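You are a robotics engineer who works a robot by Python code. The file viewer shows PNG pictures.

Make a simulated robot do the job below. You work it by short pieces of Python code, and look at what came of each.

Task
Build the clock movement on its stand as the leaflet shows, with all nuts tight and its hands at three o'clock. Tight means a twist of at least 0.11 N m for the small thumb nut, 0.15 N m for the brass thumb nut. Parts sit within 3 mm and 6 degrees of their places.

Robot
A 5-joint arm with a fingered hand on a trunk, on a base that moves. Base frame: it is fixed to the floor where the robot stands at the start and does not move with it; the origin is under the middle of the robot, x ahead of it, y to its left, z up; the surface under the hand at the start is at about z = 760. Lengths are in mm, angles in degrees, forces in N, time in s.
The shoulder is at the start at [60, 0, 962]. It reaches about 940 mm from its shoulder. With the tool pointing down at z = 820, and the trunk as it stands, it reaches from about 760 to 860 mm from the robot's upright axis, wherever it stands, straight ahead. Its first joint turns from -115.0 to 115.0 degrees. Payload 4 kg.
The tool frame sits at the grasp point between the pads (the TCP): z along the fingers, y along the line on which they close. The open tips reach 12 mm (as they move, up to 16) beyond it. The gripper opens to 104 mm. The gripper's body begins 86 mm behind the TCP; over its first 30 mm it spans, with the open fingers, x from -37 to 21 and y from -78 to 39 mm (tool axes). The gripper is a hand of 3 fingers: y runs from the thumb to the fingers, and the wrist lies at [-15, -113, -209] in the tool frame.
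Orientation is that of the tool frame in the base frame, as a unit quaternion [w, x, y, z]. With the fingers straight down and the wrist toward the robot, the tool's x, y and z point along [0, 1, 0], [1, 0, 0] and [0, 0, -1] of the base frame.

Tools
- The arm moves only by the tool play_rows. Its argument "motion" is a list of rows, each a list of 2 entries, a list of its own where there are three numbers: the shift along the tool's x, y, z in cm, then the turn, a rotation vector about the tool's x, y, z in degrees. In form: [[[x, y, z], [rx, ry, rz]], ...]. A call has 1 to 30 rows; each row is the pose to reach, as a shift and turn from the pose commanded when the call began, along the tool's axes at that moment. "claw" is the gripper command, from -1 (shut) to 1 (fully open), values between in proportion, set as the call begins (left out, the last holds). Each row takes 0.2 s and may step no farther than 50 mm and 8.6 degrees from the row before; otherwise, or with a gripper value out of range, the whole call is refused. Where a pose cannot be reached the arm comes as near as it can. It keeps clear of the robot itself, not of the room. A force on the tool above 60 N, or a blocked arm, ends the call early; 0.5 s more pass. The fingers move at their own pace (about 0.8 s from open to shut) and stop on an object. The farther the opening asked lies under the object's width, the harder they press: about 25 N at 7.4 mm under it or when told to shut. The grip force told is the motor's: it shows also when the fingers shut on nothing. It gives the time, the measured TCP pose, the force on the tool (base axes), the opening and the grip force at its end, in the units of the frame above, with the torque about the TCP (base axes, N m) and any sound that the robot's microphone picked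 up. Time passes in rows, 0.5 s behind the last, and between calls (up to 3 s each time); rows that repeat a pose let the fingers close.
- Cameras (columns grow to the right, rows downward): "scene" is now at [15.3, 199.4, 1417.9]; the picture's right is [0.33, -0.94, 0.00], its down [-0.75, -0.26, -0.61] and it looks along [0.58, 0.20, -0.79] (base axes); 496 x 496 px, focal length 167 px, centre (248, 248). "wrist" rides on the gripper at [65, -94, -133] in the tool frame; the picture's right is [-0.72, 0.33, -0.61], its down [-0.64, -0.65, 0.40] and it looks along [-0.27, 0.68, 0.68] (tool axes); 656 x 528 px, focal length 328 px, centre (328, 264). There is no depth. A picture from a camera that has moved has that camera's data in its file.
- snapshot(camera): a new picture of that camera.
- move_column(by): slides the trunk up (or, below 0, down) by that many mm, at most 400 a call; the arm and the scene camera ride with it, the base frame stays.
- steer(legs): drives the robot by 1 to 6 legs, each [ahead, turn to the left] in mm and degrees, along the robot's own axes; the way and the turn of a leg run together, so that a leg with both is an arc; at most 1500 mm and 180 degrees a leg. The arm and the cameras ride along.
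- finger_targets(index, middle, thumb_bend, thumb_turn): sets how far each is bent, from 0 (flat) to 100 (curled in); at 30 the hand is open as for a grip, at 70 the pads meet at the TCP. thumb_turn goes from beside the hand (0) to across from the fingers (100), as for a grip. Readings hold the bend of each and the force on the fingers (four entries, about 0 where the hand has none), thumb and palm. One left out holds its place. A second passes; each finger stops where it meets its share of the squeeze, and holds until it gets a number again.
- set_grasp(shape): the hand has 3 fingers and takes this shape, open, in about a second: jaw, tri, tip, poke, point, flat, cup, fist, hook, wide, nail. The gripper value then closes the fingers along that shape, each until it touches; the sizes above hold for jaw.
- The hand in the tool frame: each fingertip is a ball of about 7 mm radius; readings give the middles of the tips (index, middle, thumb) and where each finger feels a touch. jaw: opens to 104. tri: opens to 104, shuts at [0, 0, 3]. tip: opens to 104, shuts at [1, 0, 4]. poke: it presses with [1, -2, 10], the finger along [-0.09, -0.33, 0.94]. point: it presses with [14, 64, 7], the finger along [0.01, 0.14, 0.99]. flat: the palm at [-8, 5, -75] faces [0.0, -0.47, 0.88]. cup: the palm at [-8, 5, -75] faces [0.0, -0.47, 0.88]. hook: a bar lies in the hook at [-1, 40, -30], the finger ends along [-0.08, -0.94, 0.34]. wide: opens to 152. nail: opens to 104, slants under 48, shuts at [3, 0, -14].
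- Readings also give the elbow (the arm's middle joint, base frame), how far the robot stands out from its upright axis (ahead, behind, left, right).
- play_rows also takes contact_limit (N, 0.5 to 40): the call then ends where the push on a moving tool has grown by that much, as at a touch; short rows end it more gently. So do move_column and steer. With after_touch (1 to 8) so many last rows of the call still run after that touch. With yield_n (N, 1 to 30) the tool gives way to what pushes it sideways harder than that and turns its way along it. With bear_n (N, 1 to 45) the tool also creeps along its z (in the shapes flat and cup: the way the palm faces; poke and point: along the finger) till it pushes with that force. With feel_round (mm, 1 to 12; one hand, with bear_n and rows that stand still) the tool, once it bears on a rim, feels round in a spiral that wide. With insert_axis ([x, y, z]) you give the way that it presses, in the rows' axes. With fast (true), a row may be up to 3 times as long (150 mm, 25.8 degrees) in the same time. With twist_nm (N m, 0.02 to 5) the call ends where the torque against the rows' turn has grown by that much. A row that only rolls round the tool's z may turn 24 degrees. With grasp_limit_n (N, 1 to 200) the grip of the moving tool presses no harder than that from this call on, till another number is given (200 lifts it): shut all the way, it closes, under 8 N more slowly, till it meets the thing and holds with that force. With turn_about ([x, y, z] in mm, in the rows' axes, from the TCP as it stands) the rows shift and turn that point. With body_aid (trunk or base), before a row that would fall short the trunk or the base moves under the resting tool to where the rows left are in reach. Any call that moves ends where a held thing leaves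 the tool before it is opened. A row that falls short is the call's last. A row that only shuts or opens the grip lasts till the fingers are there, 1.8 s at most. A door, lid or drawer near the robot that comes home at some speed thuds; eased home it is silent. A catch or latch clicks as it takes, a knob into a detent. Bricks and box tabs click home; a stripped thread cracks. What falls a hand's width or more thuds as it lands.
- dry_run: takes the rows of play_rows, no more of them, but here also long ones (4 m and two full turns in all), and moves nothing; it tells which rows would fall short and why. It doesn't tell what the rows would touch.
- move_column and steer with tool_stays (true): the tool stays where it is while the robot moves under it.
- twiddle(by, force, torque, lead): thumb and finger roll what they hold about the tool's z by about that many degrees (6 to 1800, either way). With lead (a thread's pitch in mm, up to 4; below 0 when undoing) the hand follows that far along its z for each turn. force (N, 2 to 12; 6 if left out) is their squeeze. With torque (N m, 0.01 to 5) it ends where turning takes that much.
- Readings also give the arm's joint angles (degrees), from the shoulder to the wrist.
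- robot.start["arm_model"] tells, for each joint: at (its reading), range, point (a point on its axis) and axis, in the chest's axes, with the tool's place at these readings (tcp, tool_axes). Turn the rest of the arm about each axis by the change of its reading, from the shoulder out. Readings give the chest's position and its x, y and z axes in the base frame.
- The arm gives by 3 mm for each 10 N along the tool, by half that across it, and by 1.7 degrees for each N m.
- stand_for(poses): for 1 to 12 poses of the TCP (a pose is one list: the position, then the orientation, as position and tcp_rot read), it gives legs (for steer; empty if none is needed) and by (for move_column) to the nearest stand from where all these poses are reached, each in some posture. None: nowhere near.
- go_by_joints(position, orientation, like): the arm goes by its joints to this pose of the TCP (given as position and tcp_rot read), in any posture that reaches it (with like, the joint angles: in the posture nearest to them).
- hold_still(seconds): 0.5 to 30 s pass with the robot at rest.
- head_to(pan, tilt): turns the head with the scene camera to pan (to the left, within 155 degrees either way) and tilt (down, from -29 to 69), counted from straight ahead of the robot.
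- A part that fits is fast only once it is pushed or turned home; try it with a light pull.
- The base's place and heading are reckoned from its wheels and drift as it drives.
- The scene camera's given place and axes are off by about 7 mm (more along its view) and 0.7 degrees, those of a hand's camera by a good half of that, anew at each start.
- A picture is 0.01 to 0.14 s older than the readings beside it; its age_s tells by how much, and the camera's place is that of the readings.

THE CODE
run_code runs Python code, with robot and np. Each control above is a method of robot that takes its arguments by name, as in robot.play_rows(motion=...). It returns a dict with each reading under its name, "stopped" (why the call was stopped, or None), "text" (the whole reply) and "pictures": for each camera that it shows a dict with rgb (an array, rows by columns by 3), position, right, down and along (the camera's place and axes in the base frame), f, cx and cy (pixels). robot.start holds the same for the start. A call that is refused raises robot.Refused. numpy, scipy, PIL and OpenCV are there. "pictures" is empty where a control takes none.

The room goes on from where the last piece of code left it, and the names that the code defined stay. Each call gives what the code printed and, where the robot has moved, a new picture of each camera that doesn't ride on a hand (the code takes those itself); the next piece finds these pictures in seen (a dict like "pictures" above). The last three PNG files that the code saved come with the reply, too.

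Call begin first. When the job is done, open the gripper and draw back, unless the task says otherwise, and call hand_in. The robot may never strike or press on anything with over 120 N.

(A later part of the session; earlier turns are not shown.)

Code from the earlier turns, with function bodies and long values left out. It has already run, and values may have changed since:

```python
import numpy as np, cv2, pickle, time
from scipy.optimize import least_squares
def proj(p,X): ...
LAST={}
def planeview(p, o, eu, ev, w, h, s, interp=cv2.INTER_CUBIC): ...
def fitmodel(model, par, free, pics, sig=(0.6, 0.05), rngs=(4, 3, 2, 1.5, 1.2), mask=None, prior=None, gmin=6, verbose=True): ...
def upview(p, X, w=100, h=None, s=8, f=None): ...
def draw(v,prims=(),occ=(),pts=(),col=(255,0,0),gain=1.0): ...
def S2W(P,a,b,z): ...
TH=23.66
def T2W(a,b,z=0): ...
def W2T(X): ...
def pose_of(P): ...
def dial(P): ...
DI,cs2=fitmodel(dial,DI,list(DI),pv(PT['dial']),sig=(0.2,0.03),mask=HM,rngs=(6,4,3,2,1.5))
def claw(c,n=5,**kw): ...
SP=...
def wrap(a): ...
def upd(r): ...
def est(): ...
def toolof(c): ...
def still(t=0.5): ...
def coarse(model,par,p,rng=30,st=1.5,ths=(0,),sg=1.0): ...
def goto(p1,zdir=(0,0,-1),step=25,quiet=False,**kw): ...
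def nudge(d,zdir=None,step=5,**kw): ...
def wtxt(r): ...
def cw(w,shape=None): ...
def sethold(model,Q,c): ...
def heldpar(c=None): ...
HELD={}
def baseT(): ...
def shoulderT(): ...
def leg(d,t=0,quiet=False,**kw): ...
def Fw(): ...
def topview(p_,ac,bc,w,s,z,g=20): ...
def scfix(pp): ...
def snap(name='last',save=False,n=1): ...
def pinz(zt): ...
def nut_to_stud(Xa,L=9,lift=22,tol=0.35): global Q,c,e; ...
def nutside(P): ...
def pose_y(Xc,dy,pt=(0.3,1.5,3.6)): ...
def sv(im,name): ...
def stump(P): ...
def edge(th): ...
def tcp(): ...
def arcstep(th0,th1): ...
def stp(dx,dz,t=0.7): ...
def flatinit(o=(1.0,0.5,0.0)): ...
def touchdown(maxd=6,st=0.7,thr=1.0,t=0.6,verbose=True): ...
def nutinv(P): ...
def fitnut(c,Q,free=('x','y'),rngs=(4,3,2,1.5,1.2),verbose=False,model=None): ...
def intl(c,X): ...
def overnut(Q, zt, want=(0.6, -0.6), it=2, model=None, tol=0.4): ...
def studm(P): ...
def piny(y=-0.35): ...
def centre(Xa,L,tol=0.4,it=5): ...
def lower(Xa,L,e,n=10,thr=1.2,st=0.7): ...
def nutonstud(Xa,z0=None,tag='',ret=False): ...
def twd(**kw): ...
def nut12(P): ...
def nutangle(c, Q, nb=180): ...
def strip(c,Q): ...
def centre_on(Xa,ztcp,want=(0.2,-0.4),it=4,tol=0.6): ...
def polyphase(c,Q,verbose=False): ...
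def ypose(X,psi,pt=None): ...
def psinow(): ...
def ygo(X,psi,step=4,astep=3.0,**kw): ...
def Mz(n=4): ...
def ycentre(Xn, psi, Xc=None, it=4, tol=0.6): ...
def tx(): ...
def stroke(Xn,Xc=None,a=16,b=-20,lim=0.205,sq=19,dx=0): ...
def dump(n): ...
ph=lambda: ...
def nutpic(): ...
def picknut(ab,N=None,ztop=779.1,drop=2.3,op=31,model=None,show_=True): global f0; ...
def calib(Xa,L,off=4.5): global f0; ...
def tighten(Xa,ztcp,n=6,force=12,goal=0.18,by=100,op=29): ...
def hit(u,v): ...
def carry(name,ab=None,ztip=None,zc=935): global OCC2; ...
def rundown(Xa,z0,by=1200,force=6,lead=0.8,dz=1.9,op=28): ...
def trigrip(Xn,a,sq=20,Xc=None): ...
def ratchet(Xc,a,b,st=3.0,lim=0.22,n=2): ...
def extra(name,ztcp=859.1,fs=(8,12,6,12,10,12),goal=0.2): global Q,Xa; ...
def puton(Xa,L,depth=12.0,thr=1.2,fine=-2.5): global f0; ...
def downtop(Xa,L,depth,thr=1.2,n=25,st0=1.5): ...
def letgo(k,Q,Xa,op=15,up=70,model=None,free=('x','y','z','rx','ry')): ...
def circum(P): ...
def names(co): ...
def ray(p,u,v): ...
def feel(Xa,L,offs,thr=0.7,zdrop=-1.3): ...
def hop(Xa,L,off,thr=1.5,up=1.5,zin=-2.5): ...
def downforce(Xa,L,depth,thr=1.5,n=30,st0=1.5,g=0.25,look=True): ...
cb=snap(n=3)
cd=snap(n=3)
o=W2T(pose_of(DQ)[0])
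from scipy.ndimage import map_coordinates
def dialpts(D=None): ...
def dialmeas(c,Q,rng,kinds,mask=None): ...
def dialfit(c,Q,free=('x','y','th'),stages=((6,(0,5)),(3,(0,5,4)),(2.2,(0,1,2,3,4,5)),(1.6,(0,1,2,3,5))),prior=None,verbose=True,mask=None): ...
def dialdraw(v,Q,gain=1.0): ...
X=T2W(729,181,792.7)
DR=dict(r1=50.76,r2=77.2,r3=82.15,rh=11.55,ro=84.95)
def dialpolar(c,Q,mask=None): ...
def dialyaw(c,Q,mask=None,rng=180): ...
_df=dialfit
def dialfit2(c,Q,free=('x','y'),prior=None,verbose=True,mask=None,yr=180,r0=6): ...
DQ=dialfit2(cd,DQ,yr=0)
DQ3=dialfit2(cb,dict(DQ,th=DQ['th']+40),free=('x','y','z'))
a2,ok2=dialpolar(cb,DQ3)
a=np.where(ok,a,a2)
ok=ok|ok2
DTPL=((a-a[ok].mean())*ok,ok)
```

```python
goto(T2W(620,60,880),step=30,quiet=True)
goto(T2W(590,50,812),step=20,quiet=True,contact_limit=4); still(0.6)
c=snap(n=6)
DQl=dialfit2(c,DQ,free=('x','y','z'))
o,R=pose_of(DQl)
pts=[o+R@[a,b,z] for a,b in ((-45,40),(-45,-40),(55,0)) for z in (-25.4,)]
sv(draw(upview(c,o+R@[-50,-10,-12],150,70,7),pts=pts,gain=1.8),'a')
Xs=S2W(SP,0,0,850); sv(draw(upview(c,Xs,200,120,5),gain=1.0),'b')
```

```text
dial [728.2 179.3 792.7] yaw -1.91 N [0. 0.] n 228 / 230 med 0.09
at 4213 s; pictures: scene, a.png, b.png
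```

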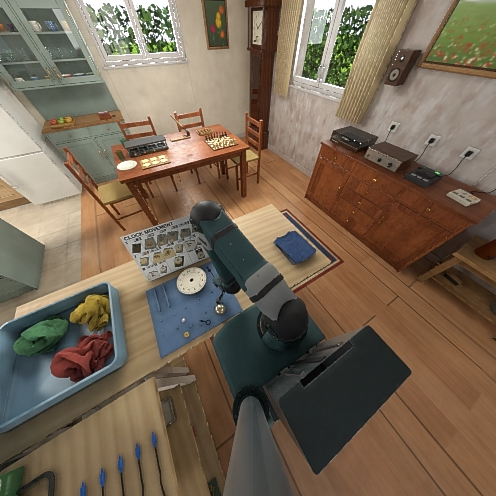

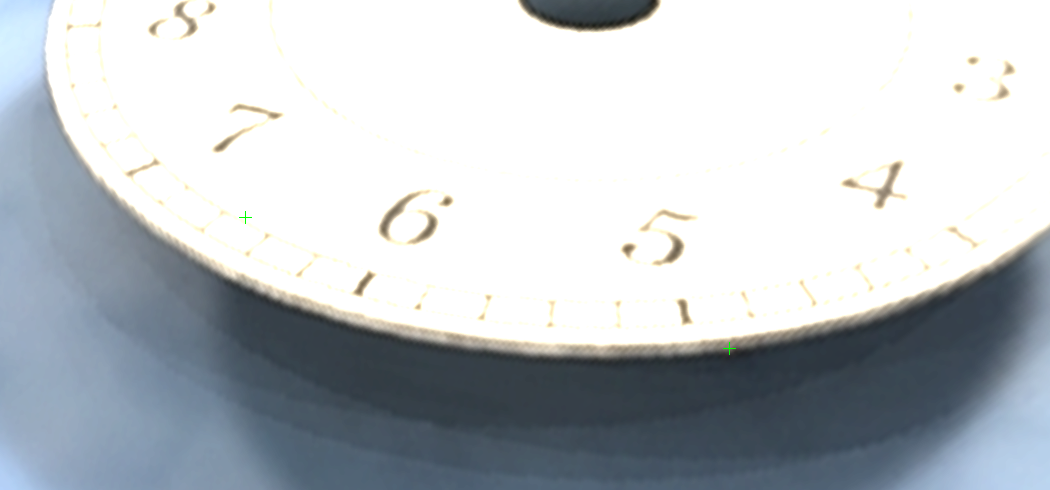

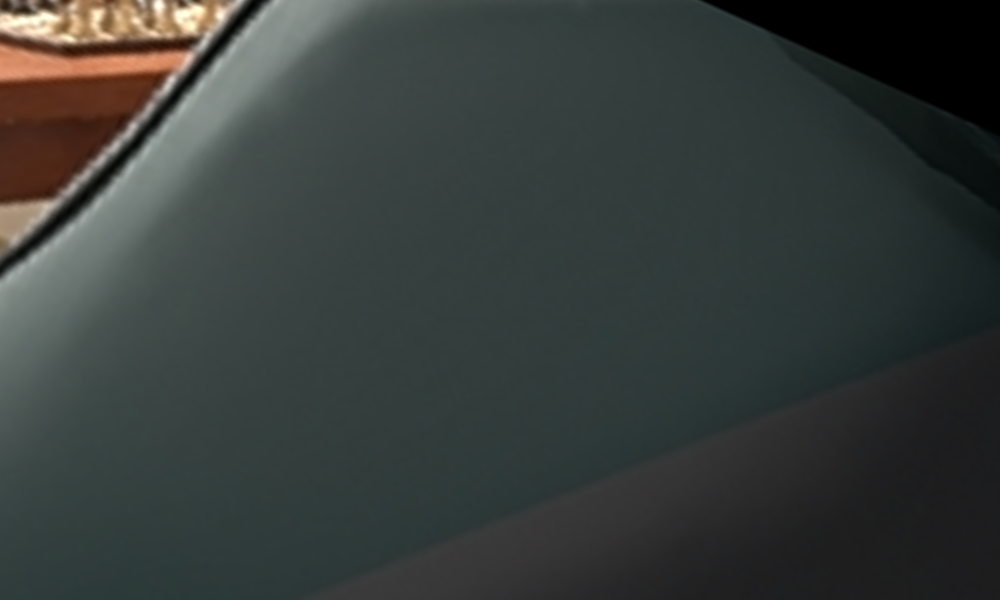

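```python
goto(T2W(620,80,860),step=20,quiet=True)
claw(cw(81),4,grasp_limit_n=5); still(0.5); print(LAST['fingertips'],LAST['grip_width'])
def dialhover(DQ,ztcp,it=3,tol=0.7,y0=0.0):
    for i in range(it):
        still(0.5); c=snap(n=2); DQ=dialfit2(c,DQ,yr=10)
        th=np.array(LAST['fingertips'][2]); o=intl(c,pose_of(DQ)[0]); e=np.array([o[0]-th[0],o[1]-(th[1]-y0),0]); d=toolof(c)[1]@e; d[2]=ztcp-toolof(c)[0][2]
        print('   hole - thumb',e.round(1),'dz %.1f'%d[2],Fw().round(1))
        if np.linalg.norm(d)<tol or i==it-1: break
        r=nudge(d*(1 if np.linalg.norm(d)>3 else 0.7),zdir=(0,0,-1),step=8 if np.linalg.norm(d)>15 else 3,contact_limit=3)
        if r['stopped']: break
    return DQ,c
goto(T2W(728+44,181+19.5,850),step=25,quiet=True)
DQ,c=dialhover(DQ,812,it=4,y0=1.0)
sv(dialdraw(upview(c,pose_of(DQ)[0]+T2W(40,15,10),170,140,5.5),DQ),'a')
```

```text
[[8.9, 48.0, 3.5], [-8.9, 47.3, 3.8], [0.3, -49.1, 3.2]] 80.8
dial [728.4 179.9 792.7] yaw -1.91 N [0. 0.] n 163 / 166 med 0.14
   hole - thumb [-2.9  0.   0. ] dz -37.4 [0.2 0.1 0. ]
dial [728.  180.  792.7] yaw -1.95 N [0. 0.] n 141 / 146 med 0.13
   hole - thumb [0.1 1.4 0. ] dz 1.2 [-0.   0.4 -0.1]
dial [728.2 179.9 792.7] yaw -2.01 N [0. 0.] n 129 / 144 med 0.24
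   hole - thumb [ 0.1 -0.   0. ] dz 0.1 [-0.2 -0.1 -0. ]
at 4222 s; pictures: scene, a.png
```

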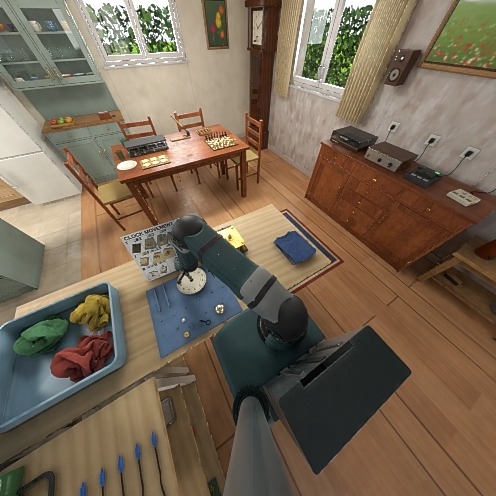

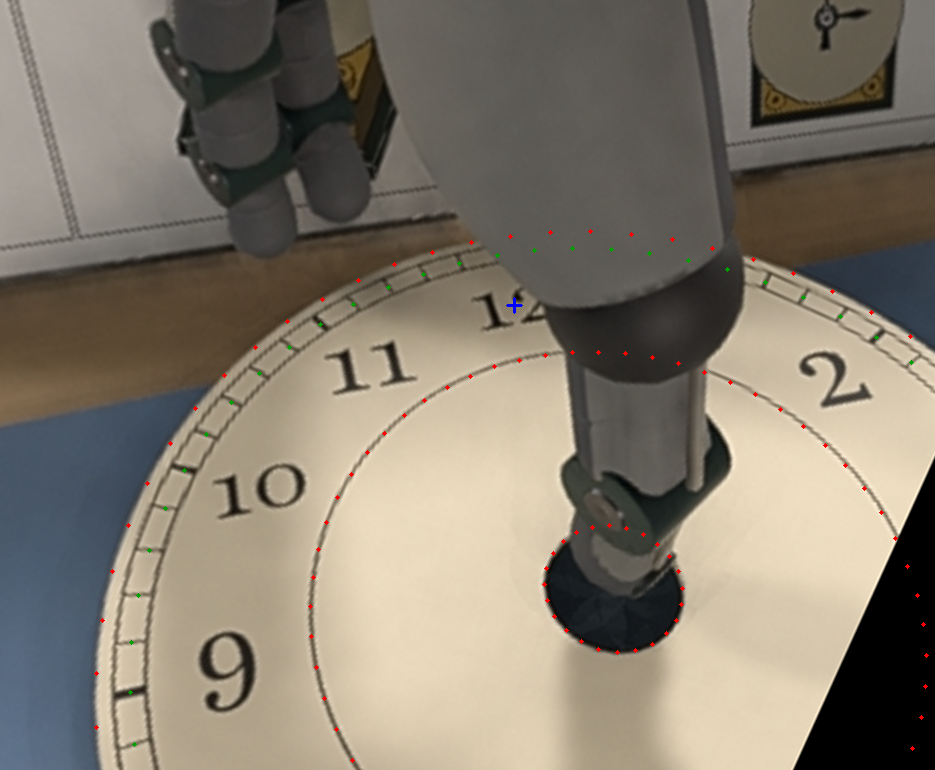

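```python
still(0.8); f0=Fw().copy()
r=nudge([0,0,-9],step=3,contact_limit=2); 
DQ,c=dialhover(DQ,793.0,it=3,y0=1.0)
print(wtxt(LAST))
assert not LAST.get('touch')
claw(-1,8,grasp_limit_n=6); claw(-1,4,grasp_limit_n=15); still(0.6); print(wtxt(LAST))
c=snap(n=2); DQ=dialfit2(c,DQ,free=('x','y','z','rx','ry'),yr=10)
nudge([0,0,10],step=2.5); still(1.5); print(wtxt(LAST),Fw()-f0)
c=snap(n=2); DQ=dialfit2(c,dict(DQ,z=DQ['z']+9.5),free=('x','y','z','rx','ry'),yr=10); sethold(dial,DQ,c); print(HELD['o'])
sv(dialdraw(upview(c,pose_of(DQ)[0]+T2W(40,15,10),170,140,5.5),DQ),'a')
```

```text
dial [727.8 179.6 792.7] yaw -1.91 N [0. 0.] n 137 / 140 med 0.11
   hole - thumb [-0.3 -0.3  0. ] dz -11.3 [ 0.1  0.1 -0. ]
dial [727.9 179.8 792.7] yaw -1.91 N [0. 0.] n 112 / 136 med 0.28
   hole - thumb [0.1 0.7 0. ] dz -0.5 [-0.1  0.2  0.5]
dial [728.3 180.  792.7] yaw -1.90 N [0. 0.] n 97 / 135 med 0.34
   hole - thumb [0.7 0.1 0. ] dz 0.4 [ 0.1 -0.1 -0.2]
['ft_force: [-0.5, 0.2, -0.2]', 'mean force: [0.08, -0.03, -0.24]', 'moment: [-0.01, -0.04, 0.01]', 'grip_width: 80.8', 'grip_force: 0.0', 'shape: tri', 'bend: [39.0, 39.0, 39.0, 99.0]', 'finger forces: [0.1, 0.0, 0.0, 0.1, 0.0, 0.1]', 'fingertips: [[8.9, 48.0, 3.5], [-8.9, 47.3, 3.8], [0.3, -49.1, 3.2]]']
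['ft_force: [-0.3, 0.1, 0.4]', 'mean force: [0.08, 0.26, 0.16]', 'moment: [0.01, -0.03, 0.02]', 'grip_width: 52.3', 'grip_force: 15.0', 'shape: tri', 'bend: [50.0, 55.0, 48.0, 100.0]', 'finger forces: [11.4, 4.9, 0.0, 0.1, 16.8, 0.0]', 'fingertips: [[8.9, 33.7, 4.1], [-9.0, 28.0, 3.1], [0.0, -37.5, 3.7]]', 'touch: [[9.8, 36.1, -10.7], [-9.2, 37.5, -11.5], [-0.7, -34.3, -5.2]]']
dial [732.  181.4 797.7] yaw -0.60 N [-5.2  0. ] n 123 / 129 med 0.11
['ft_force: [-0.3, -0.3, -1.7]', 'mean force: [-0.02, -0.28, -1.54]', 'moment: [0.03, -0.08, 0.0]', 'grip_width: 51.9', 'grip_force: 15.3', 'shape: tri', 'bend: [49.0, 55.0, 50.0, 100.0]', 'finger forces: [12.8, 3.3, 0.0, 0.0, 16.5, 0.0]', 'fingertips: [[8.9, 33.7, 4.1], [-9.9, 27.4, 2.9], [-0.4, -37.6, 2.4]]', 'touch: [[9.7, 36.0, -11.1], [-9.5, 37.0, -12.8], [0.1, -34.4, -5.6]]'] [-0.19 -0.09 -1.62]
dial [731.7 181.6 806.5] yaw -0.76 N [-8.8  5.6] n 123 / 131 med 0.11
[  0.16 -46.45  -4.35]
at 4234 s; pictures: scene, a.png
```

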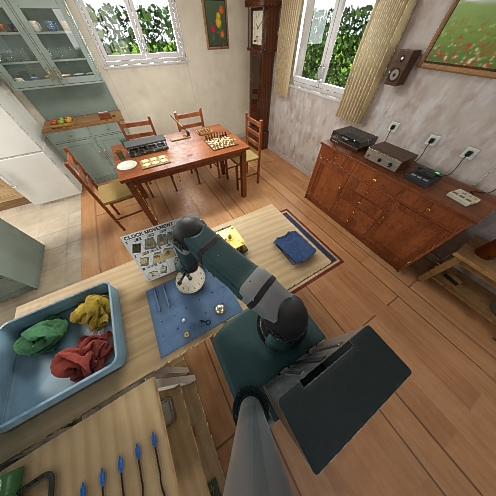

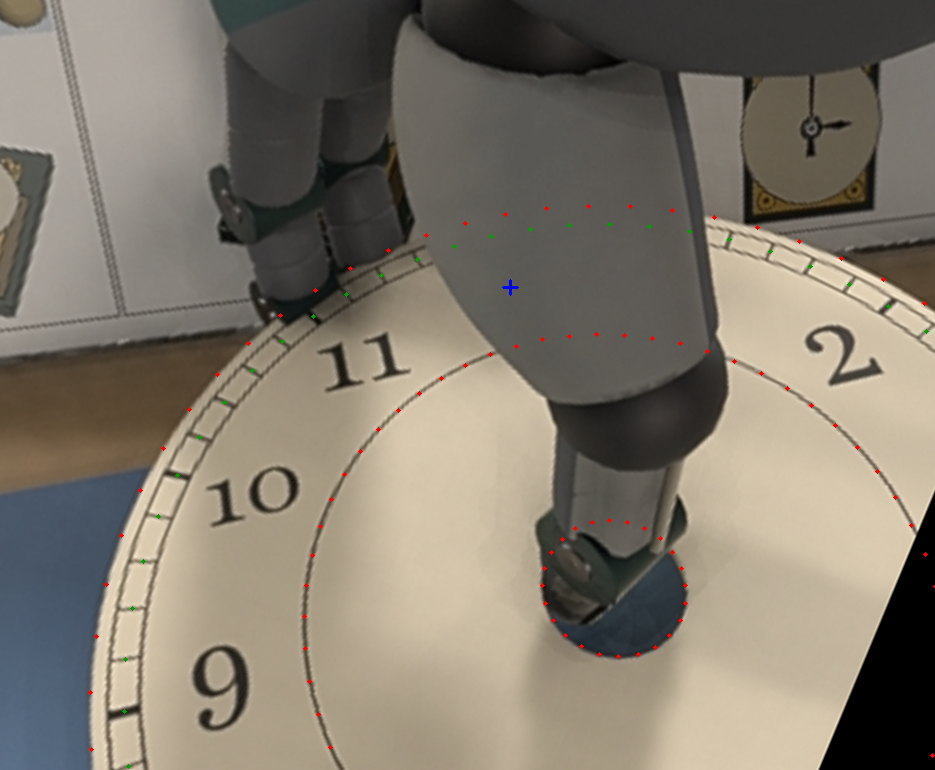

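```python
def dtrack(free=('x','y','z','rx','ry'),yr=8,n=2,mask=None,verbose=True,r0=6):
    global DQ
    c=snap(n=n); DQ=dialfit2(c,heldpar(c),free=free,yr=yr,mask=mask,verbose=verbose,r0=r0); sethold(dial,DQ,c)
    if verbose: print('    in hand',HELD['o'].round(1),'N',HELD['R'][:,2].round(3),'ff',LAST['finger forces'],'F',Fw().round(1))
    return c
nudge([0,0,12],step=3); still(0.5); c=dtrack()
for i in range(3): still(3); c=dtrack()
print(wtxt(LAST))
sv(dialdraw(upview(c,pose_of(DQ)[0]+T2W(40,15,10),170,140,5.5),DQ),'a')
```

```text
dial [732.2 182.9 818. ] yaw -1.50 N [-8.6  5.3] n 123 / 132 med 0.12
    in hand [  0.9 -46.5  -4.2] N [ 0.14 -0.1  -0.98] ff [13.0, 2.8, 0.0, 0.0, 16.2, 0.0] F [-0.5 -0.  -1.5]
dial [732.5 182.1 817.8] yaw -0.96 N [-8.9  5.4] n 119 / 132 med 0.11
    in hand [  0.  -46.4  -4. ] N [ 0.14 -0.11 -0.98] ff [12.8, 3.0, 0.0, 0.1, 16.0, 0.0] F [-0.1 -0.1 -1.5]
dial [732.3 182.9 818.3] yaw -1.44 N [-8.4  5.5] n 122 / 132 med 0.10
    in hand [  0.8 -46.4  -4.5] N [ 0.14 -0.1  -0.98] ff [13.5, 3.0, 0.0, 0.1, 16.7, 0.0] F [-0.  -0.  -1.4]
dial [732.4 182.2 818.8] yaw -0.93 N [-8.3  5.8] n 122 / 131 med 0.13
    in hand [  0.1 -46.5  -5. ] N [ 0.15 -0.1  -0.98] ff [12.7, 3.0, 0.0, 0.1, 16.1, 0.0] F [ 0.  -0.  -1.2]
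['ft_force: [-0.1, -1.1, -2.0]', 'mean force: [0.05, 0.01, -1.24]', 'moment: [0.06, -0.05, 0.02]', 'grip_width: 51.2', 'grip_force: 15.6', 'shape: tri', 'bend: [49.0, 55.0, 50.0, 100.0]', 'finger forces: [12.7, 3.0, 0.0, 0.1, 16.1, 0.0]', 'fingertips: [[8.0, 34.2, 3.6], [-9.9, 27.4, 2.9], [-0.4, -37.1, 2.4]]', 'touch: [[9.8, 35.7, -11.3], [-9.0, 36.9, -12.7], [0.1, -33.5, -5.1]]']
at 4245 s; pictures: scene, a.png
```

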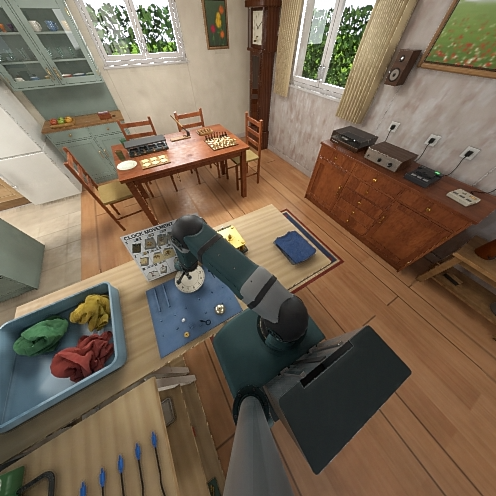

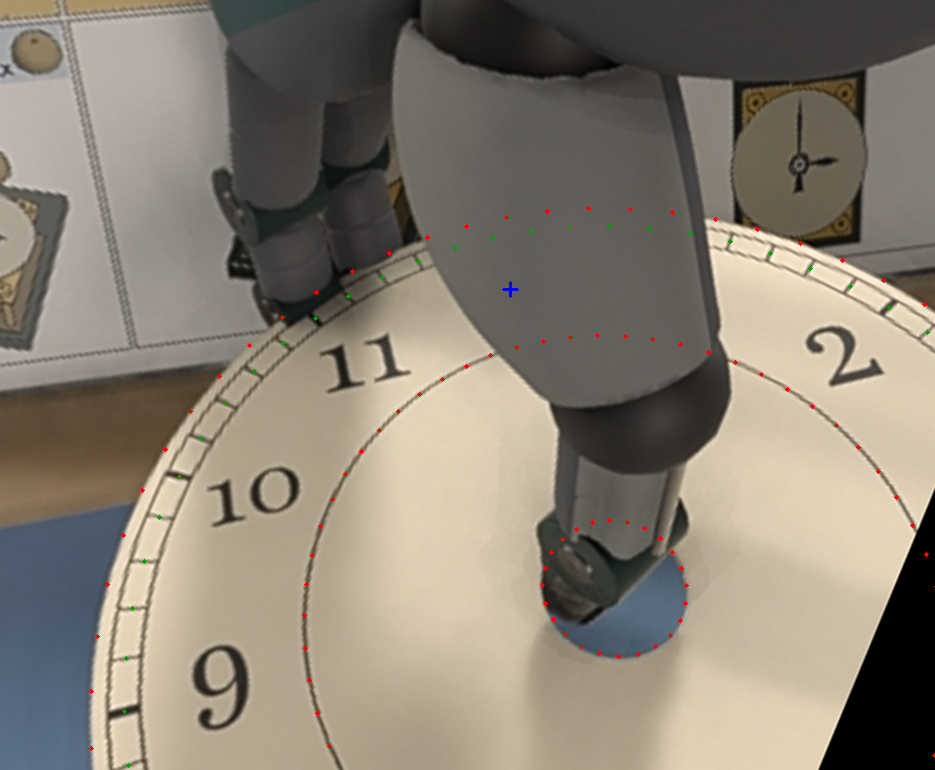

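```python
nudge([0,0,60],step=10); 
goto(T2W(680,160,950),step=20); c=dtrack()
ims=[]
for pan,tilt in ((-90,55),(-150,55)):
    upd(robot.head_to(pan=pan,tilt=tilt)); p=robot.snapshot(camera='scene')['pictures']['scene']; ims.append(scfix(p))
def floorview(p,ac=-100,bc=-500,w=1800,s=0.45):
    im=planeview(p,T2W(ac,bc,0),T2W(0,-1,0),T2W(-1,0,0),w,w,s).copy()
    f=lambda a,b:(int((bc-b+w/2)*s),int((ac-a+w/2)*s))
    for a,b in ((179,-37),(-85,-37),(-85,-660),(28,-586)): cv2.circle(im,f(a,b),int(340*s),(255,255,0),1)
    cv2.line(im,f(400,400),f(400,-650),(255,0,0),1)
    return im
sv(np.hstack([floorview(p) for p in ims]),'a'); sv(np.hstack([p['rgb'] for p in ims]),'b')
```

```text
t4248 T [680.  160.2 950.3] yaw 22.5 z [0.003, -0.001, -1.0] F [-0.6, -1.0, -1.5] M [0.02, -0.05, 0.0] w 50.7 gf 15.2 stop None {'touch': [[9.0, 35.9, -11.1], [-7.7, 36.5, -12.9], [0.6, -34.4, -4.8]]}
dial [636.7 143.2 955.6] yaw -0.93 N [-8.5  5.9] n 122 / 124 med 0.12
    in hand [  0.1 -46.7  -5.1] N [ 0.15 -0.1  -0.98] ff [12.4, 2.6, 0.1, 0.0, 15.5, 0.0] F [-1.  -0.7 -1.5]
at 4252 s; pictures: scene, a.png, b.png
```

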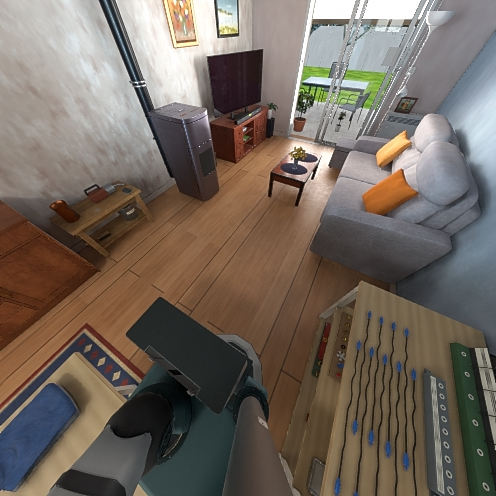

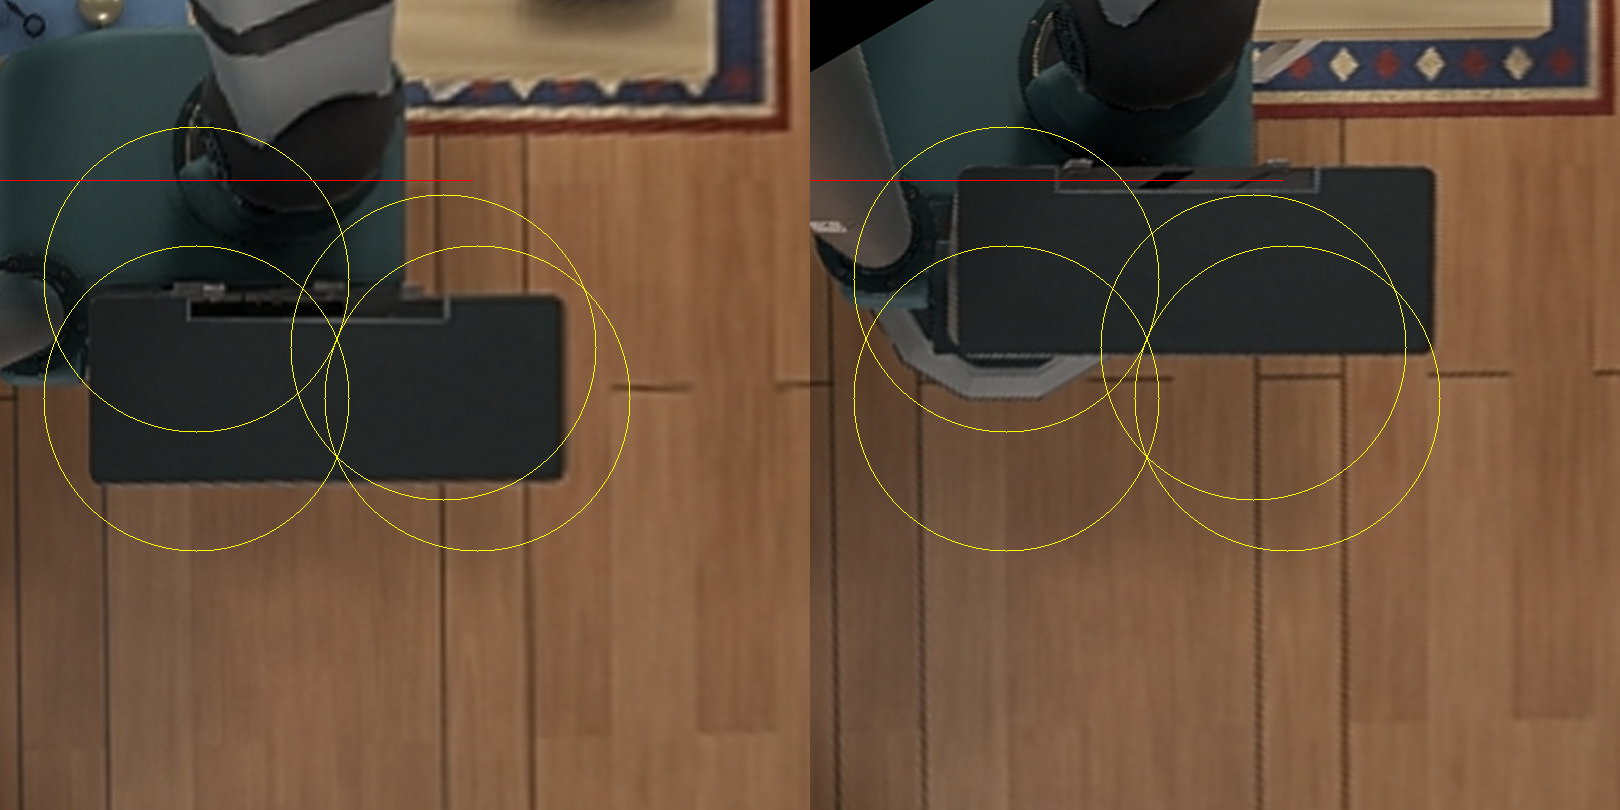

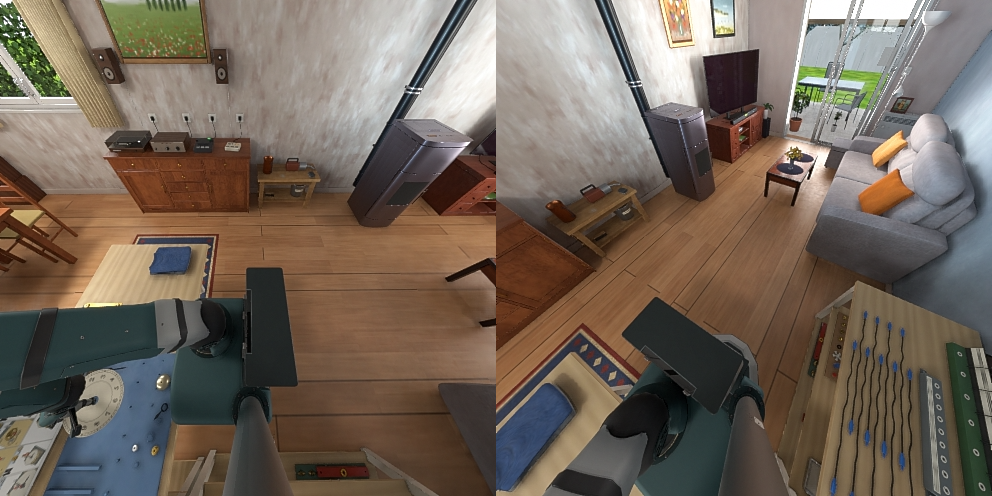

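```python
upd(robot.head_to(pan=-50,tilt=50)); p=scfix(robot.snapshot(camera='scene')['pictures']['scene'])
sv(topview(p,680,-380,700,1.4,765,g=50),'a')
```

```text
at 4254 s; pictures: scene, a.png
```

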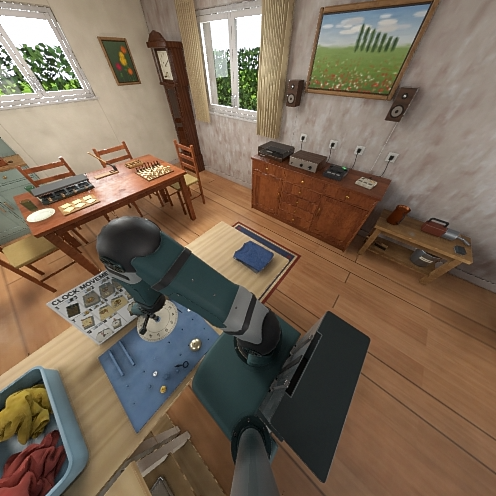

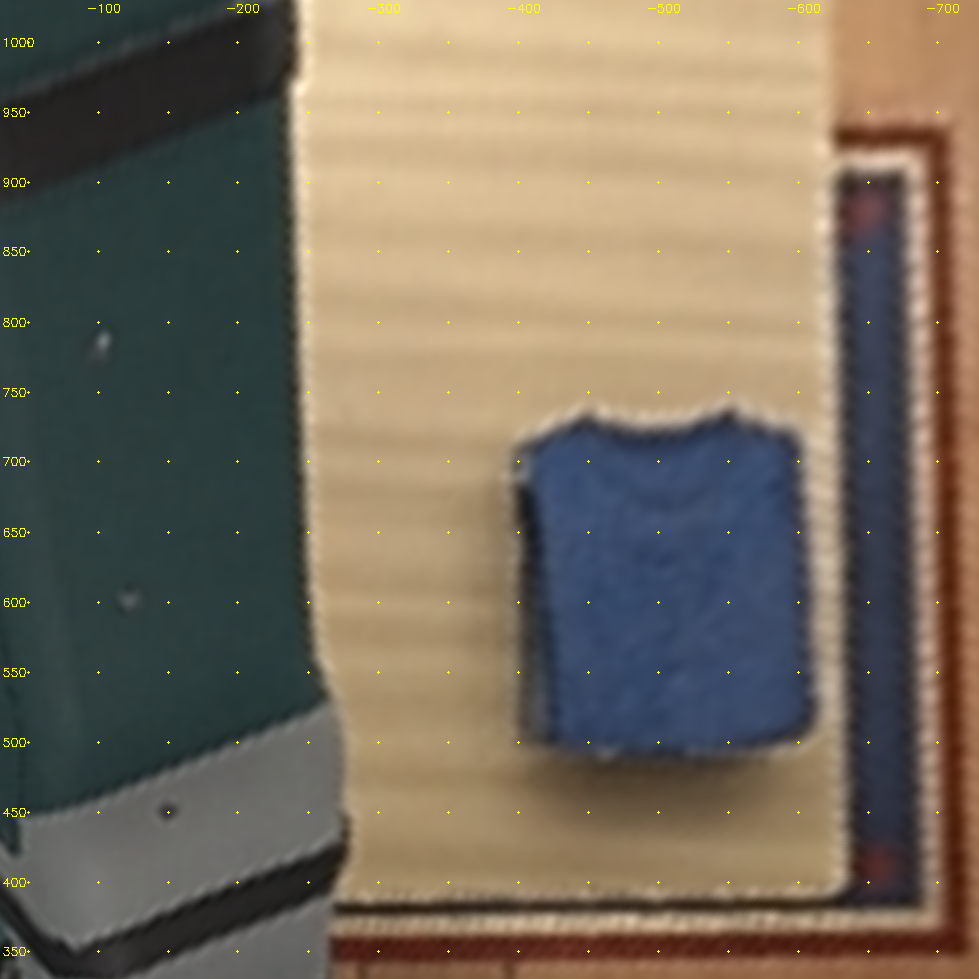

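```python
upd(robot.head_to(pan=0,tilt=55))
print(baseT())
leg(-281,0); c=dtrack()
b=baseT(); tgt=np.array([-102,-487.]); d=tgt-b[:2]; h=np.degrees(np.arctan2(d[1],d[0]))
leg(0,wrap(h-b[2])); c=dtrack()
b=baseT(); d=tgt-b[:2]
leg(d@[np.cos(np.radians(b[2])),np.sin(np.radians(b[2]))],0); c=dtrack()
b=baseT(); leg(0,wrap(-16-b[2])); c=dtrack()
print(baseT(),shoulderT()); sv(c['rgb'],'a')
```

```text
[179.83 -36.19   0.58]
leg -281 0 -> [-100.3  -32.9   -0.2] moved 280.1 -0.8 dt 2.3 None
dial [353.5 143.4 959.3] yaw -1.55 N [-7.6  8.3] n 118 / 128 med 0.10
    in hand [  1.4 -47.5  -7.9] N [ 0.18 -0.07 -0.98] ff [12.6, 2.3, 0.0, 0.0, 15.0, 0.0] F [-0.2  1.  -1.7]
leg 0 -90.0 -> [-103.6  -37.2  -91.5] moved 5.5 -91.3 dt 4.4 None
dial [  67.1 -494.5  958.9] yaw -93.22 N [9.6 8.4] n 116 / 127 med 0.11
    in hand [  2.1 -47.2  -8. ] N [ 0.21 -0.07 -0.97] ff [11.8, 1.8, 0.1, 0.1, 14.0, 0.0] F [ 0.1  0.5 -1.3]
leg 449.6 0 -> [-111.1 -476.3  -90.9] moved 439.1 0.6 dt 2.8 None
dial [  61.4 -934.2  959.5] yaw -92.11 N [11.1  9.3] n 119 / 131 med 0.11
    in hand [  1.4 -47.2  -8.2] N [ 0.24 -0.08 -0.97] ff [11.5, 1.4, 0.0, 0.0, 13.4, 0.1] F [ 0.5  0.4 -0.9]
leg 0 74.9 -> [-114.8 -476.   -16. ] moved 3.7 74.9 dt 3.6 None
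dial [ 375.6 -428.8  958.6] yaw -18.62 N [-6.7 15.3] n 115 / 116 med 0.10
    in hand [  2.8 -47.4  -8.4] N [ 0.28 -0.08 -0.96] ff [11.5, 0.8, 0.0, 0.0, 12.8, 0.0] F [ 0.5 -0.2 -0.6]
[-114.8  -476.02  -15.98] [ -53.97 -493.61 1249.29]
at 4269 s; pictures: scene, a.png
```

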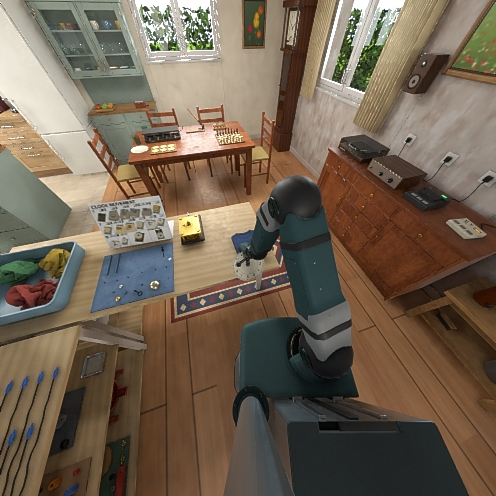

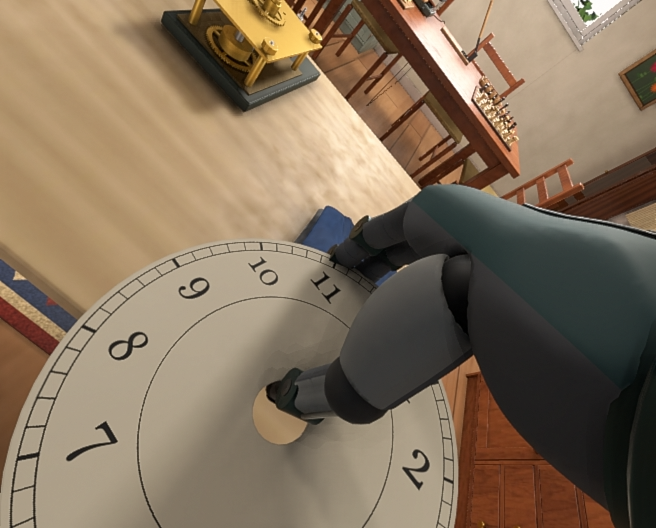

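```python
goto(T2W(540,-250,950),step=20); goto(T2W(540,-250,870),step=15,quiet=True); still(0.5); c=dtrack()
sv(topview(c,600,-200,600,1.5,760,g=50),'a'); sv(c['rgb'],'b')
```

```text
t4272 T [ 538.7 -250.8  950.2] yaw 21.0 z [0.002, 0.0, -1.0] F [0.4, -0.1, -0.9] M [0.0, -0.05, 0.0] w 45.9 gf 15.0 stop None {'touch': [[10.1, 35.7, -13.3], [-7.3, 35.5, -19.5], [-0.1, -35.3, -9.5]]}
dial [ 493.6 -266.2  879.1] yaw -3.10 N [-11.2  16.1] n 116 / 117 med 0.09
    in hand [  2.9 -47.3  -9.9] N [ 0.33 -0.08 -0.94] ff [11.2, 0.5, 0.0, 0.0, 12.4, 0.0] F [-0.3  0.  -1.4]
at 4274 s; pictures: scene, a.png, b.png
```

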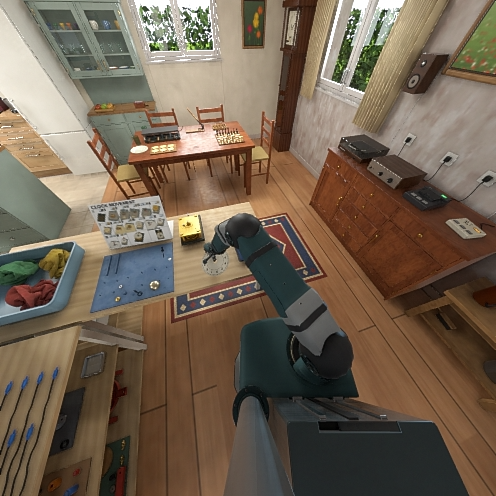

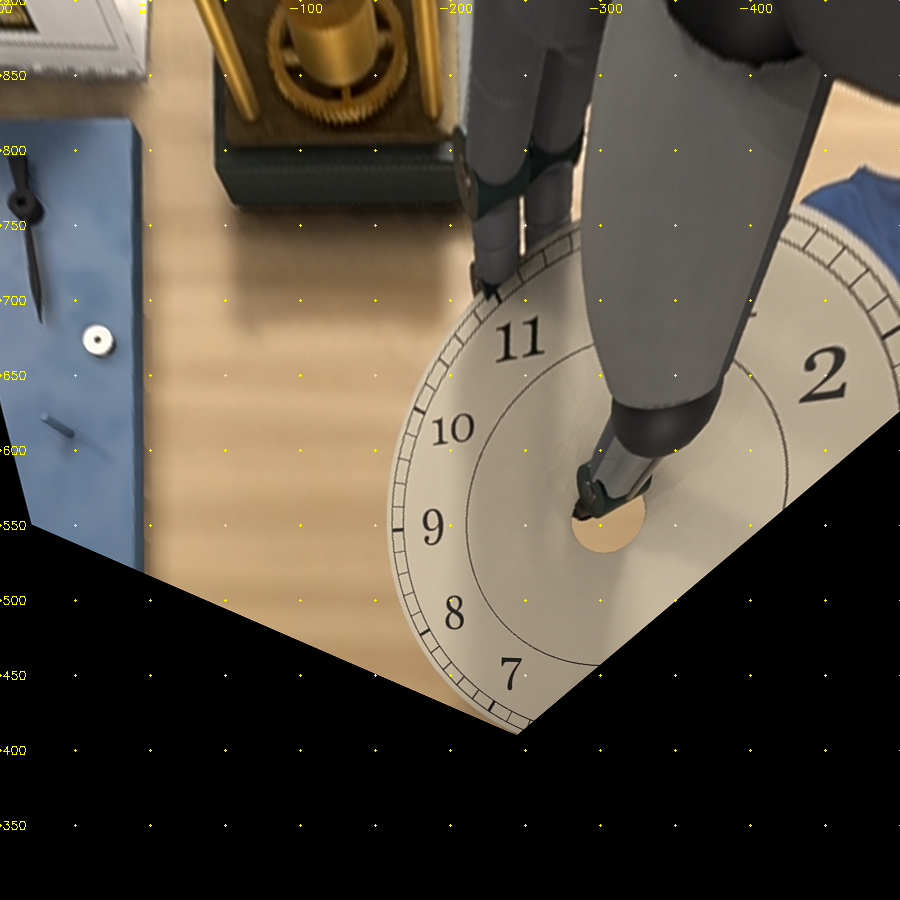

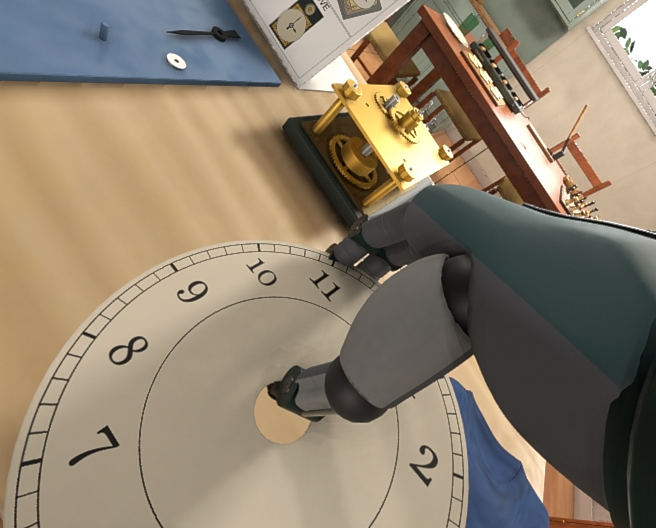

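```python
o=W2T(pose_of(DQ)[0]); nudge(T2W(476-o[0],-262-o[1],812-o[2]),step=12); still(0.5); c=dtrack(); f0=Fw()*[1,1,0]
for i in range(16):
    nudge([0,0,-3 if DQ['z']>793 else -1.5],step=2); still(0.5); c=dtrack(); F=Fw(); print('   tcp z %.1f'%est()[0][2],LAST.get('touch'))
    if F[2]>2.5 or DQ['z']<786: break
sv(c['rgb'],'a')
```

```text
dial [ 478.1 -262.5  814.9] yaw -1.35 N [-11.8  17.1] n 116 / 119 med 0.11
    in hand [  1.9 -47.3 -10.9] N [ 0.35 -0.08 -0.93] ff [11.0, 0.6, 0.0, 0.0, 11.9, 0.0] F [-0.   0.3 -1.1]
dial [ 477.8 -262.7  811.7] yaw -1.29 N [-11.6  17.6] n 115 / 116 med 0.10
    in hand [  2.  -47.3 -11.5] N [ 0.36 -0.07 -0.93] ff [11.0, 0.5, 0.0, 0.1, 12.0, 0.0] F [ 0.5  0.2 -1.3]
   tcp z 800.7 [[10.6, 35.1, -14.0], [-7.1, 36.0, -20.0], [0.2, -34.4, -11.8]]
dial [ 478.1 -262.6  809.6] yaw -1.34 N [-11.8  18.7] n 115 / 117 med 0.08
    in hand [  2.3 -47.3 -12. ] N [ 0.38 -0.07 -0.92] ff [11.3, 0.7, 0.0, 0.0, 12.7, 0.1] F [-0.2 -0.1 -1.3]
   tcp z 797.9 [[9.5, 34.8, -14.7], [-6.4, 35.8, -21.3], [-0.3, -35.9, -13.2]]
dial [ 478.2 -261.9  807. ] yaw -1.27 N [-11.7  18.6] n 117 / 122 med 0.11
    in hand [  2.3 -47.3 -12.3] N [ 0.38 -0.07 -0.92] ff [11.1, 0.7, 0.0, 0.0, 12.8, 0.0] F [ 0.4  0.  -1.5]
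   tcp z 795.1 [[10.1, 34.8, -14.0], [-6.8, 36.2, -20.9], [0.3, -34.9, -12.5]]
dial [ 477.4 -263.1  804.5] yaw -1.23 N [-11.3  18.1] n 118 / 126 med 0.11
    in hand [  2.3 -47.3 -12.6] N [ 0.36 -0.06 -0.93] ff [11.1, 0.7, 0.1, 0.0, 12.8, 0.0] F [-0.1  0.2 -1.6]
   tcp z 792.3 [[10.2, 34.5, -13.6], [-7.0, 36.2, -20.6], [0.2, -34.9, -12.5]]
dial [ 477.5 -262.7  801.6] yaw -1.06 N [-9.6 15.1] n 115 / 129 med 0.11
    in hand [  2.2 -47.4 -13.3] N [ 0.3  -0.06 -0.95] ff [10.7, 1.1, 0.1, 0.0, 12.6, 0.0] F [-0.2  0.3 -1.1]
   tcp z 788.6 [[9.7, 35.3, -14.2], [-6.7, 36.1, -20.1], [-0.2, -34.9, -12.6]]
dial [ 477.6 -262.5  799.2] yaw -0.74 N [-8.6 12.6] n 114 / 129 med 0.11
    in hand [  1.9 -47.3 -13.6] N [ 0.26 -0.06 -0.96] ff [10.3, 1.4, 0.0, 0.1, 12.1, 0.1] F [-0.1 -0.4 -1. ]
   tcp z 786.1 [[10.0, 35.4, -15.1], [-7.9, 36.2, -19.9], [0.0, -34.8, -13.9]]
dial [ 478.  -262.4  796.3] yaw -0.58 N [-7.8  8.3] n 117 / 129 med 0.11
    in hand [  1.9 -47.3 -13.6] N [ 0.18 -0.07 -0.98] ff [10.2, 1.0, 0.0, 0.0, 11.8, 0.0] F [-0.  -0.1 -0.8]
   tcp z 783.4 [[9.6, 35.0, -16.8], [-8.2, 37.7, -20.0], [0.2, -35.8, -13.9]]
dial [ 477.3 -262.2  792.6] yaw -0.37 N [-6.7  4.2] n 119 / 127 med 0.11
    in hand [  1.7 -47.3 -13.6] N [ 0.11 -0.08 -0.99] ff [9.9, 1.0, 0.0, 0.0, 12.1, 0.0] F [-0.  -0.5 -1.1]
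   tcp z 779.1 [[9.3, 35.2, -18.3], [-8.3, 36.5, -20.4], [0.1, -34.8, -14.1]]
dial [ 477.3 -262.5  792.3] yaw -0.28 N [-6.6  3.4] n 118 / 127 med 0.11
    in hand [  1.6 -47.3 -13.7] N [ 0.1  -0.08 -0.99] ff [10.0, 1.0, 0.1, 0.0, 11.9, 0.0] F [ 0.4  0.1 -1.2]
   tcp z 778.8 [[10.3, 35.4, -19.1], [-7.7, 37.2, -20.2], [0.8, -35.0, -14.3]]
dial [ 477.  -262.5  790.7] yaw -0.16 N [-6.2  1.5] n 117 / 127 med 0.10
    in hand [  1.5 -47.3 -13.6] N [ 0.07 -0.09 -0.99] ff [9.9, 0.9, 0.1, 0.0, 12.0, 0.1] F [-0.3 -0.  -1.1]
   tcp z 777.0 [[10.3, 35.2, -18.9], [-8.4, 37.6, -21.4], [-0.1, -35.2, -13.5]]
dial [ 478.4 -263.8  788.8] yaw -0.15 N [-5.9 -0.1] n 119 / 127 med 0.13
    in hand [  1.5 -47.2 -13.7] N [ 0.04 -0.09 -0.99] ff [9.8, 0.9, 0.0, 0.0, 11.9, 0.0] F [-0.3 -0.1 -0.9]
   tcp z 776.1 [[10.4, 34.9, -20.2], [-8.5, 37.0, -20.4], [0.5, -34.1, -13.8]]
dial [ 477.3 -263.5  788.8] yaw -0.21 N [-5.  -0.1] n 119 / 127 med 0.11
    in hand [  1.5 -47.2 -14.3] N [ 0.03 -0.08 -1.  ] ff [10.7, 1.2, 0.0, 0.0, 13.5, 0.1] F [ 0.2 -0.1 -0. ]
   tcp z 774.7 [[9.6, 34.6, -19.7], [-8.5, 36.8, -21.2], [1.1, -35.2, -14.8]]
dial [ 478.1 -263.7  788.2] yaw -0.15 N [-4.2 -0. ] n 119 / 126 med 0.10
    in hand [  1.5 -47.2 -15. ] N [ 0.03 -0.07 -1.  ] ff [11.1, 1.5, 0.0, 0.1, 14.0, 0.0] F [0.4 0.2 1. ]
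   tcp z 772.9 [[9.4, 34.1, -20.2], [-7.9, 36.9, -20.3], [0.1, -35.0, -16.3]]
dial [ 478.5 -263.4  787.4] yaw -0.11 N [-3.7 -0.1] n 119 / 127 med 0.11
    in hand [  1.4 -47.2 -15.4] N [ 0.02 -0.06 -1.  ] ff [14.1, 2.1, 0.1, 0.0, 14.8, 0.0] F [-0.2 -0.1  2.8]
   tcp z 772.4 [[9.6, 36.0, -19.4], [-9.0, 37.6, -19.8], [0.0, -34.7, -17.5]]
at 4292 s; pictures: scene, a.png
```

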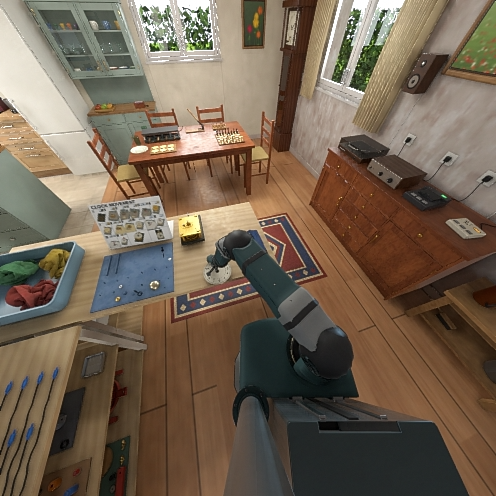

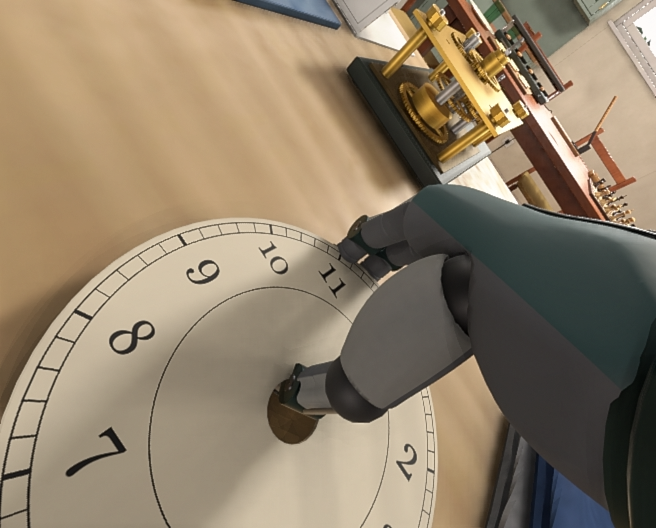

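```python
def dworld(free=('x','y','z','rx','ry'),yr=8,mask=None,r0=6,n=2):
    global DQ
    c=snap(n=n); DQ=dialfit2(c,DQ,free=free,yr=yr,mask=mask,r0=r0); 
    print('    in tool',intl(c,pose_of(DQ)[0]).round(1),'tips',LAST['fingertips'],'ff',LAST['finger forces'],'F',Fw().round(1),LAST.get('touch'))
    return c
nudge([0,0,1.5],step=2)
claw(-1,4,grasp_limit_n=4); still(0.5); c=dworld()
for w in (56,62,68,74):
    claw(cw(w),4); still(0.5); c=dworld()
sv(c['rgb'],'a')
```

```text
dial [ 477.1 -264.6  786.9] yaw 0.47 N [-3.4 -0.1] n 115 / 123 med 0.11
    in tool [  0.8 -48.5 -15. ] tips [[9.6, 30.3, 3.9], [-8.8, 25.4, 3.3], [0.2, -32.1, 2.8]] ff [5.8, 0.0, 0.0, 0.0, 4.7, 0.0] F [-0.4  0.5  1.3] [[10.5, 33.6, -18.3], None, [0.1, -36.6, -16.5]]
dial [ 477.6 -264.3  784.4] yaw 0.97 N [-0.1 -0. ] n 113 / 122 med 0.13
    in tool [  0.4 -48.2 -12.5] tips [[9.1, 36.5, 3.6], [-9.4, 29.9, 3.9], [0.6, -36.2, 2.7]] ff [0.4, 0.0, 0.0, 0.0, 0.7, 0.0] F [-0.5 -0.1  0. ] [None, None, [-0.8, -35.8, -13.0]]
dial [ 477.7 -264.2  784.4] yaw 0.98 N [-0.  0.] n 115 / 120 med 0.12
    in tool [  0.4 -48.  -12.5] tips [[7.8, 38.3, 3.6], [-8.8, 37.5, 4.4], [-0.2, -39.2, 3.8]] ff [0.1, 0.1, 0.1, 0.0, 0.1, 0.1] F [0.3 0.1 0.3] None
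dial [ 477.7 -264.2  784.4] yaw 0.98 N [-0.  0.] n 112 / 118 med 0.12
    in tool [  0.4 -47.9 -12.5] tips [[8.4, 40.8, 3.7], [-9.2, 41.4, 2.7], [0.0, -41.3, 3.0]] ff [0.0, 0.1, 0.0, 0.0, 0.0, 0.0] F [ 0.  -0.3 -0.1] None
dial [ 477.8 -264.2  784.4] yaw 0.99 N [-0.  0.] n 111 / 116 med 0.12
    in tool [  0.4 -47.9 -12.5] tips [[9.2, 44.2, 4.2], [-8.8, 44.4, 3.0], [-0.6, -44.2, 3.4]] ff [0.0, 0.1, 0.1, 0.0, 0.0, 0.0] F [-0.   0.1  0.2] None
at 4301 s; pictures: scene, a.png
```

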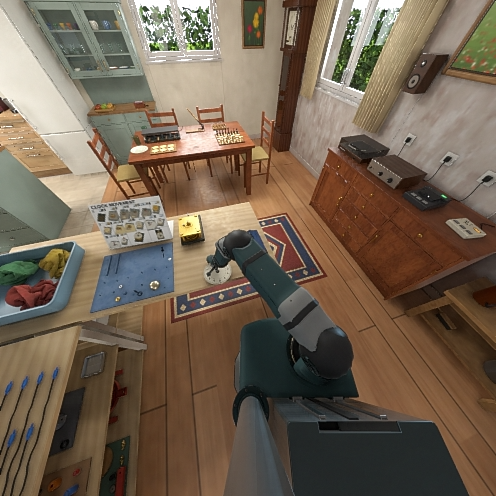

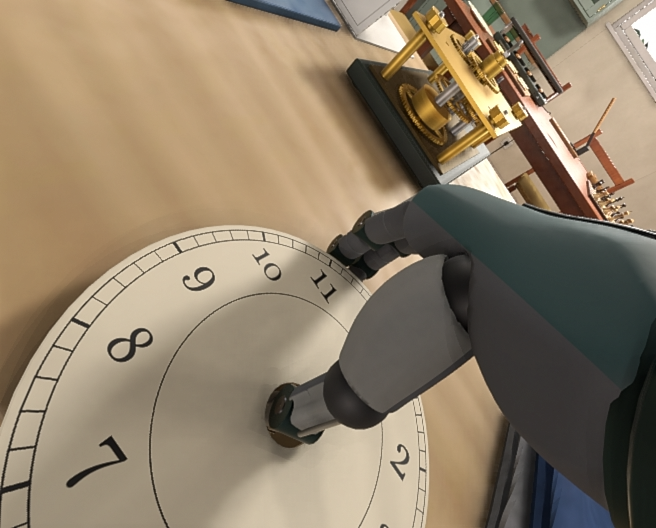

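```python
cl=snap(n=6)
claw(cw(79),4); still(0.5)
r=nudge([0,0,30],step=3,contact_limit=2); still(0.5); c=dworld()
r=nudge([0,0,50],step=12,contact_limit=3); still(0.5); c=dworld()
goto(T2W(470,-290,870),step=20,quiet=True); still(0.5); c=dworld()
sv(topview(c,470,-260,260,3.5,760,g=20),'a')
sv(draw(upview(cl,S2W(SP,0,0,845),230,150,4.5)),'b')
```

```text
dial [ 478.3 -264.3  784.2] yaw 0.93 N [-0.2  0. ] n 137 / 145 med 0.10
    in tool [  0.6 -48.2  17.8] tips [[8.8, 45.7, 4.2], [-9.2, 45.8, 2.9], [0.8, -46.7, 2.7]] ff [0.0, 0.1, 0.0, 0.0, 0.0, 0.0] F [-0.2  0.3  0.2] None
dial [ 478.1 -264.6  784.3] yaw 0.98 N [-0.1  0.1] n 172 / 172 med 0.09
    in tool [  0.1 -48.1  68.4] tips [[8.8, 45.7, 4.2], [-9.2, 45.8, 2.9], [0.8, -46.7, 2.7]] ff [0.0, 0.0, 0.1, 0.1, 0.1, 0.1] F [0.2 0.1 0. ] None
dial [ 477.7 -264.   784.2] yaw 1.01 N [0. 0.] n 239 / 240 med 0.08
    in tool [21.1 15.3 86.4] tips [[8.8, 45.7, 4.2], [-9.2, 45.8, 2.9], [0.8, -46.7, 2.7]] ff [0.0, 0.0, 0.0, 0.0, 0.1, 0.0] F [ 0.3 -0.1  0.1] None
at 4311 s; pictures: scene, a.png, b.png
```

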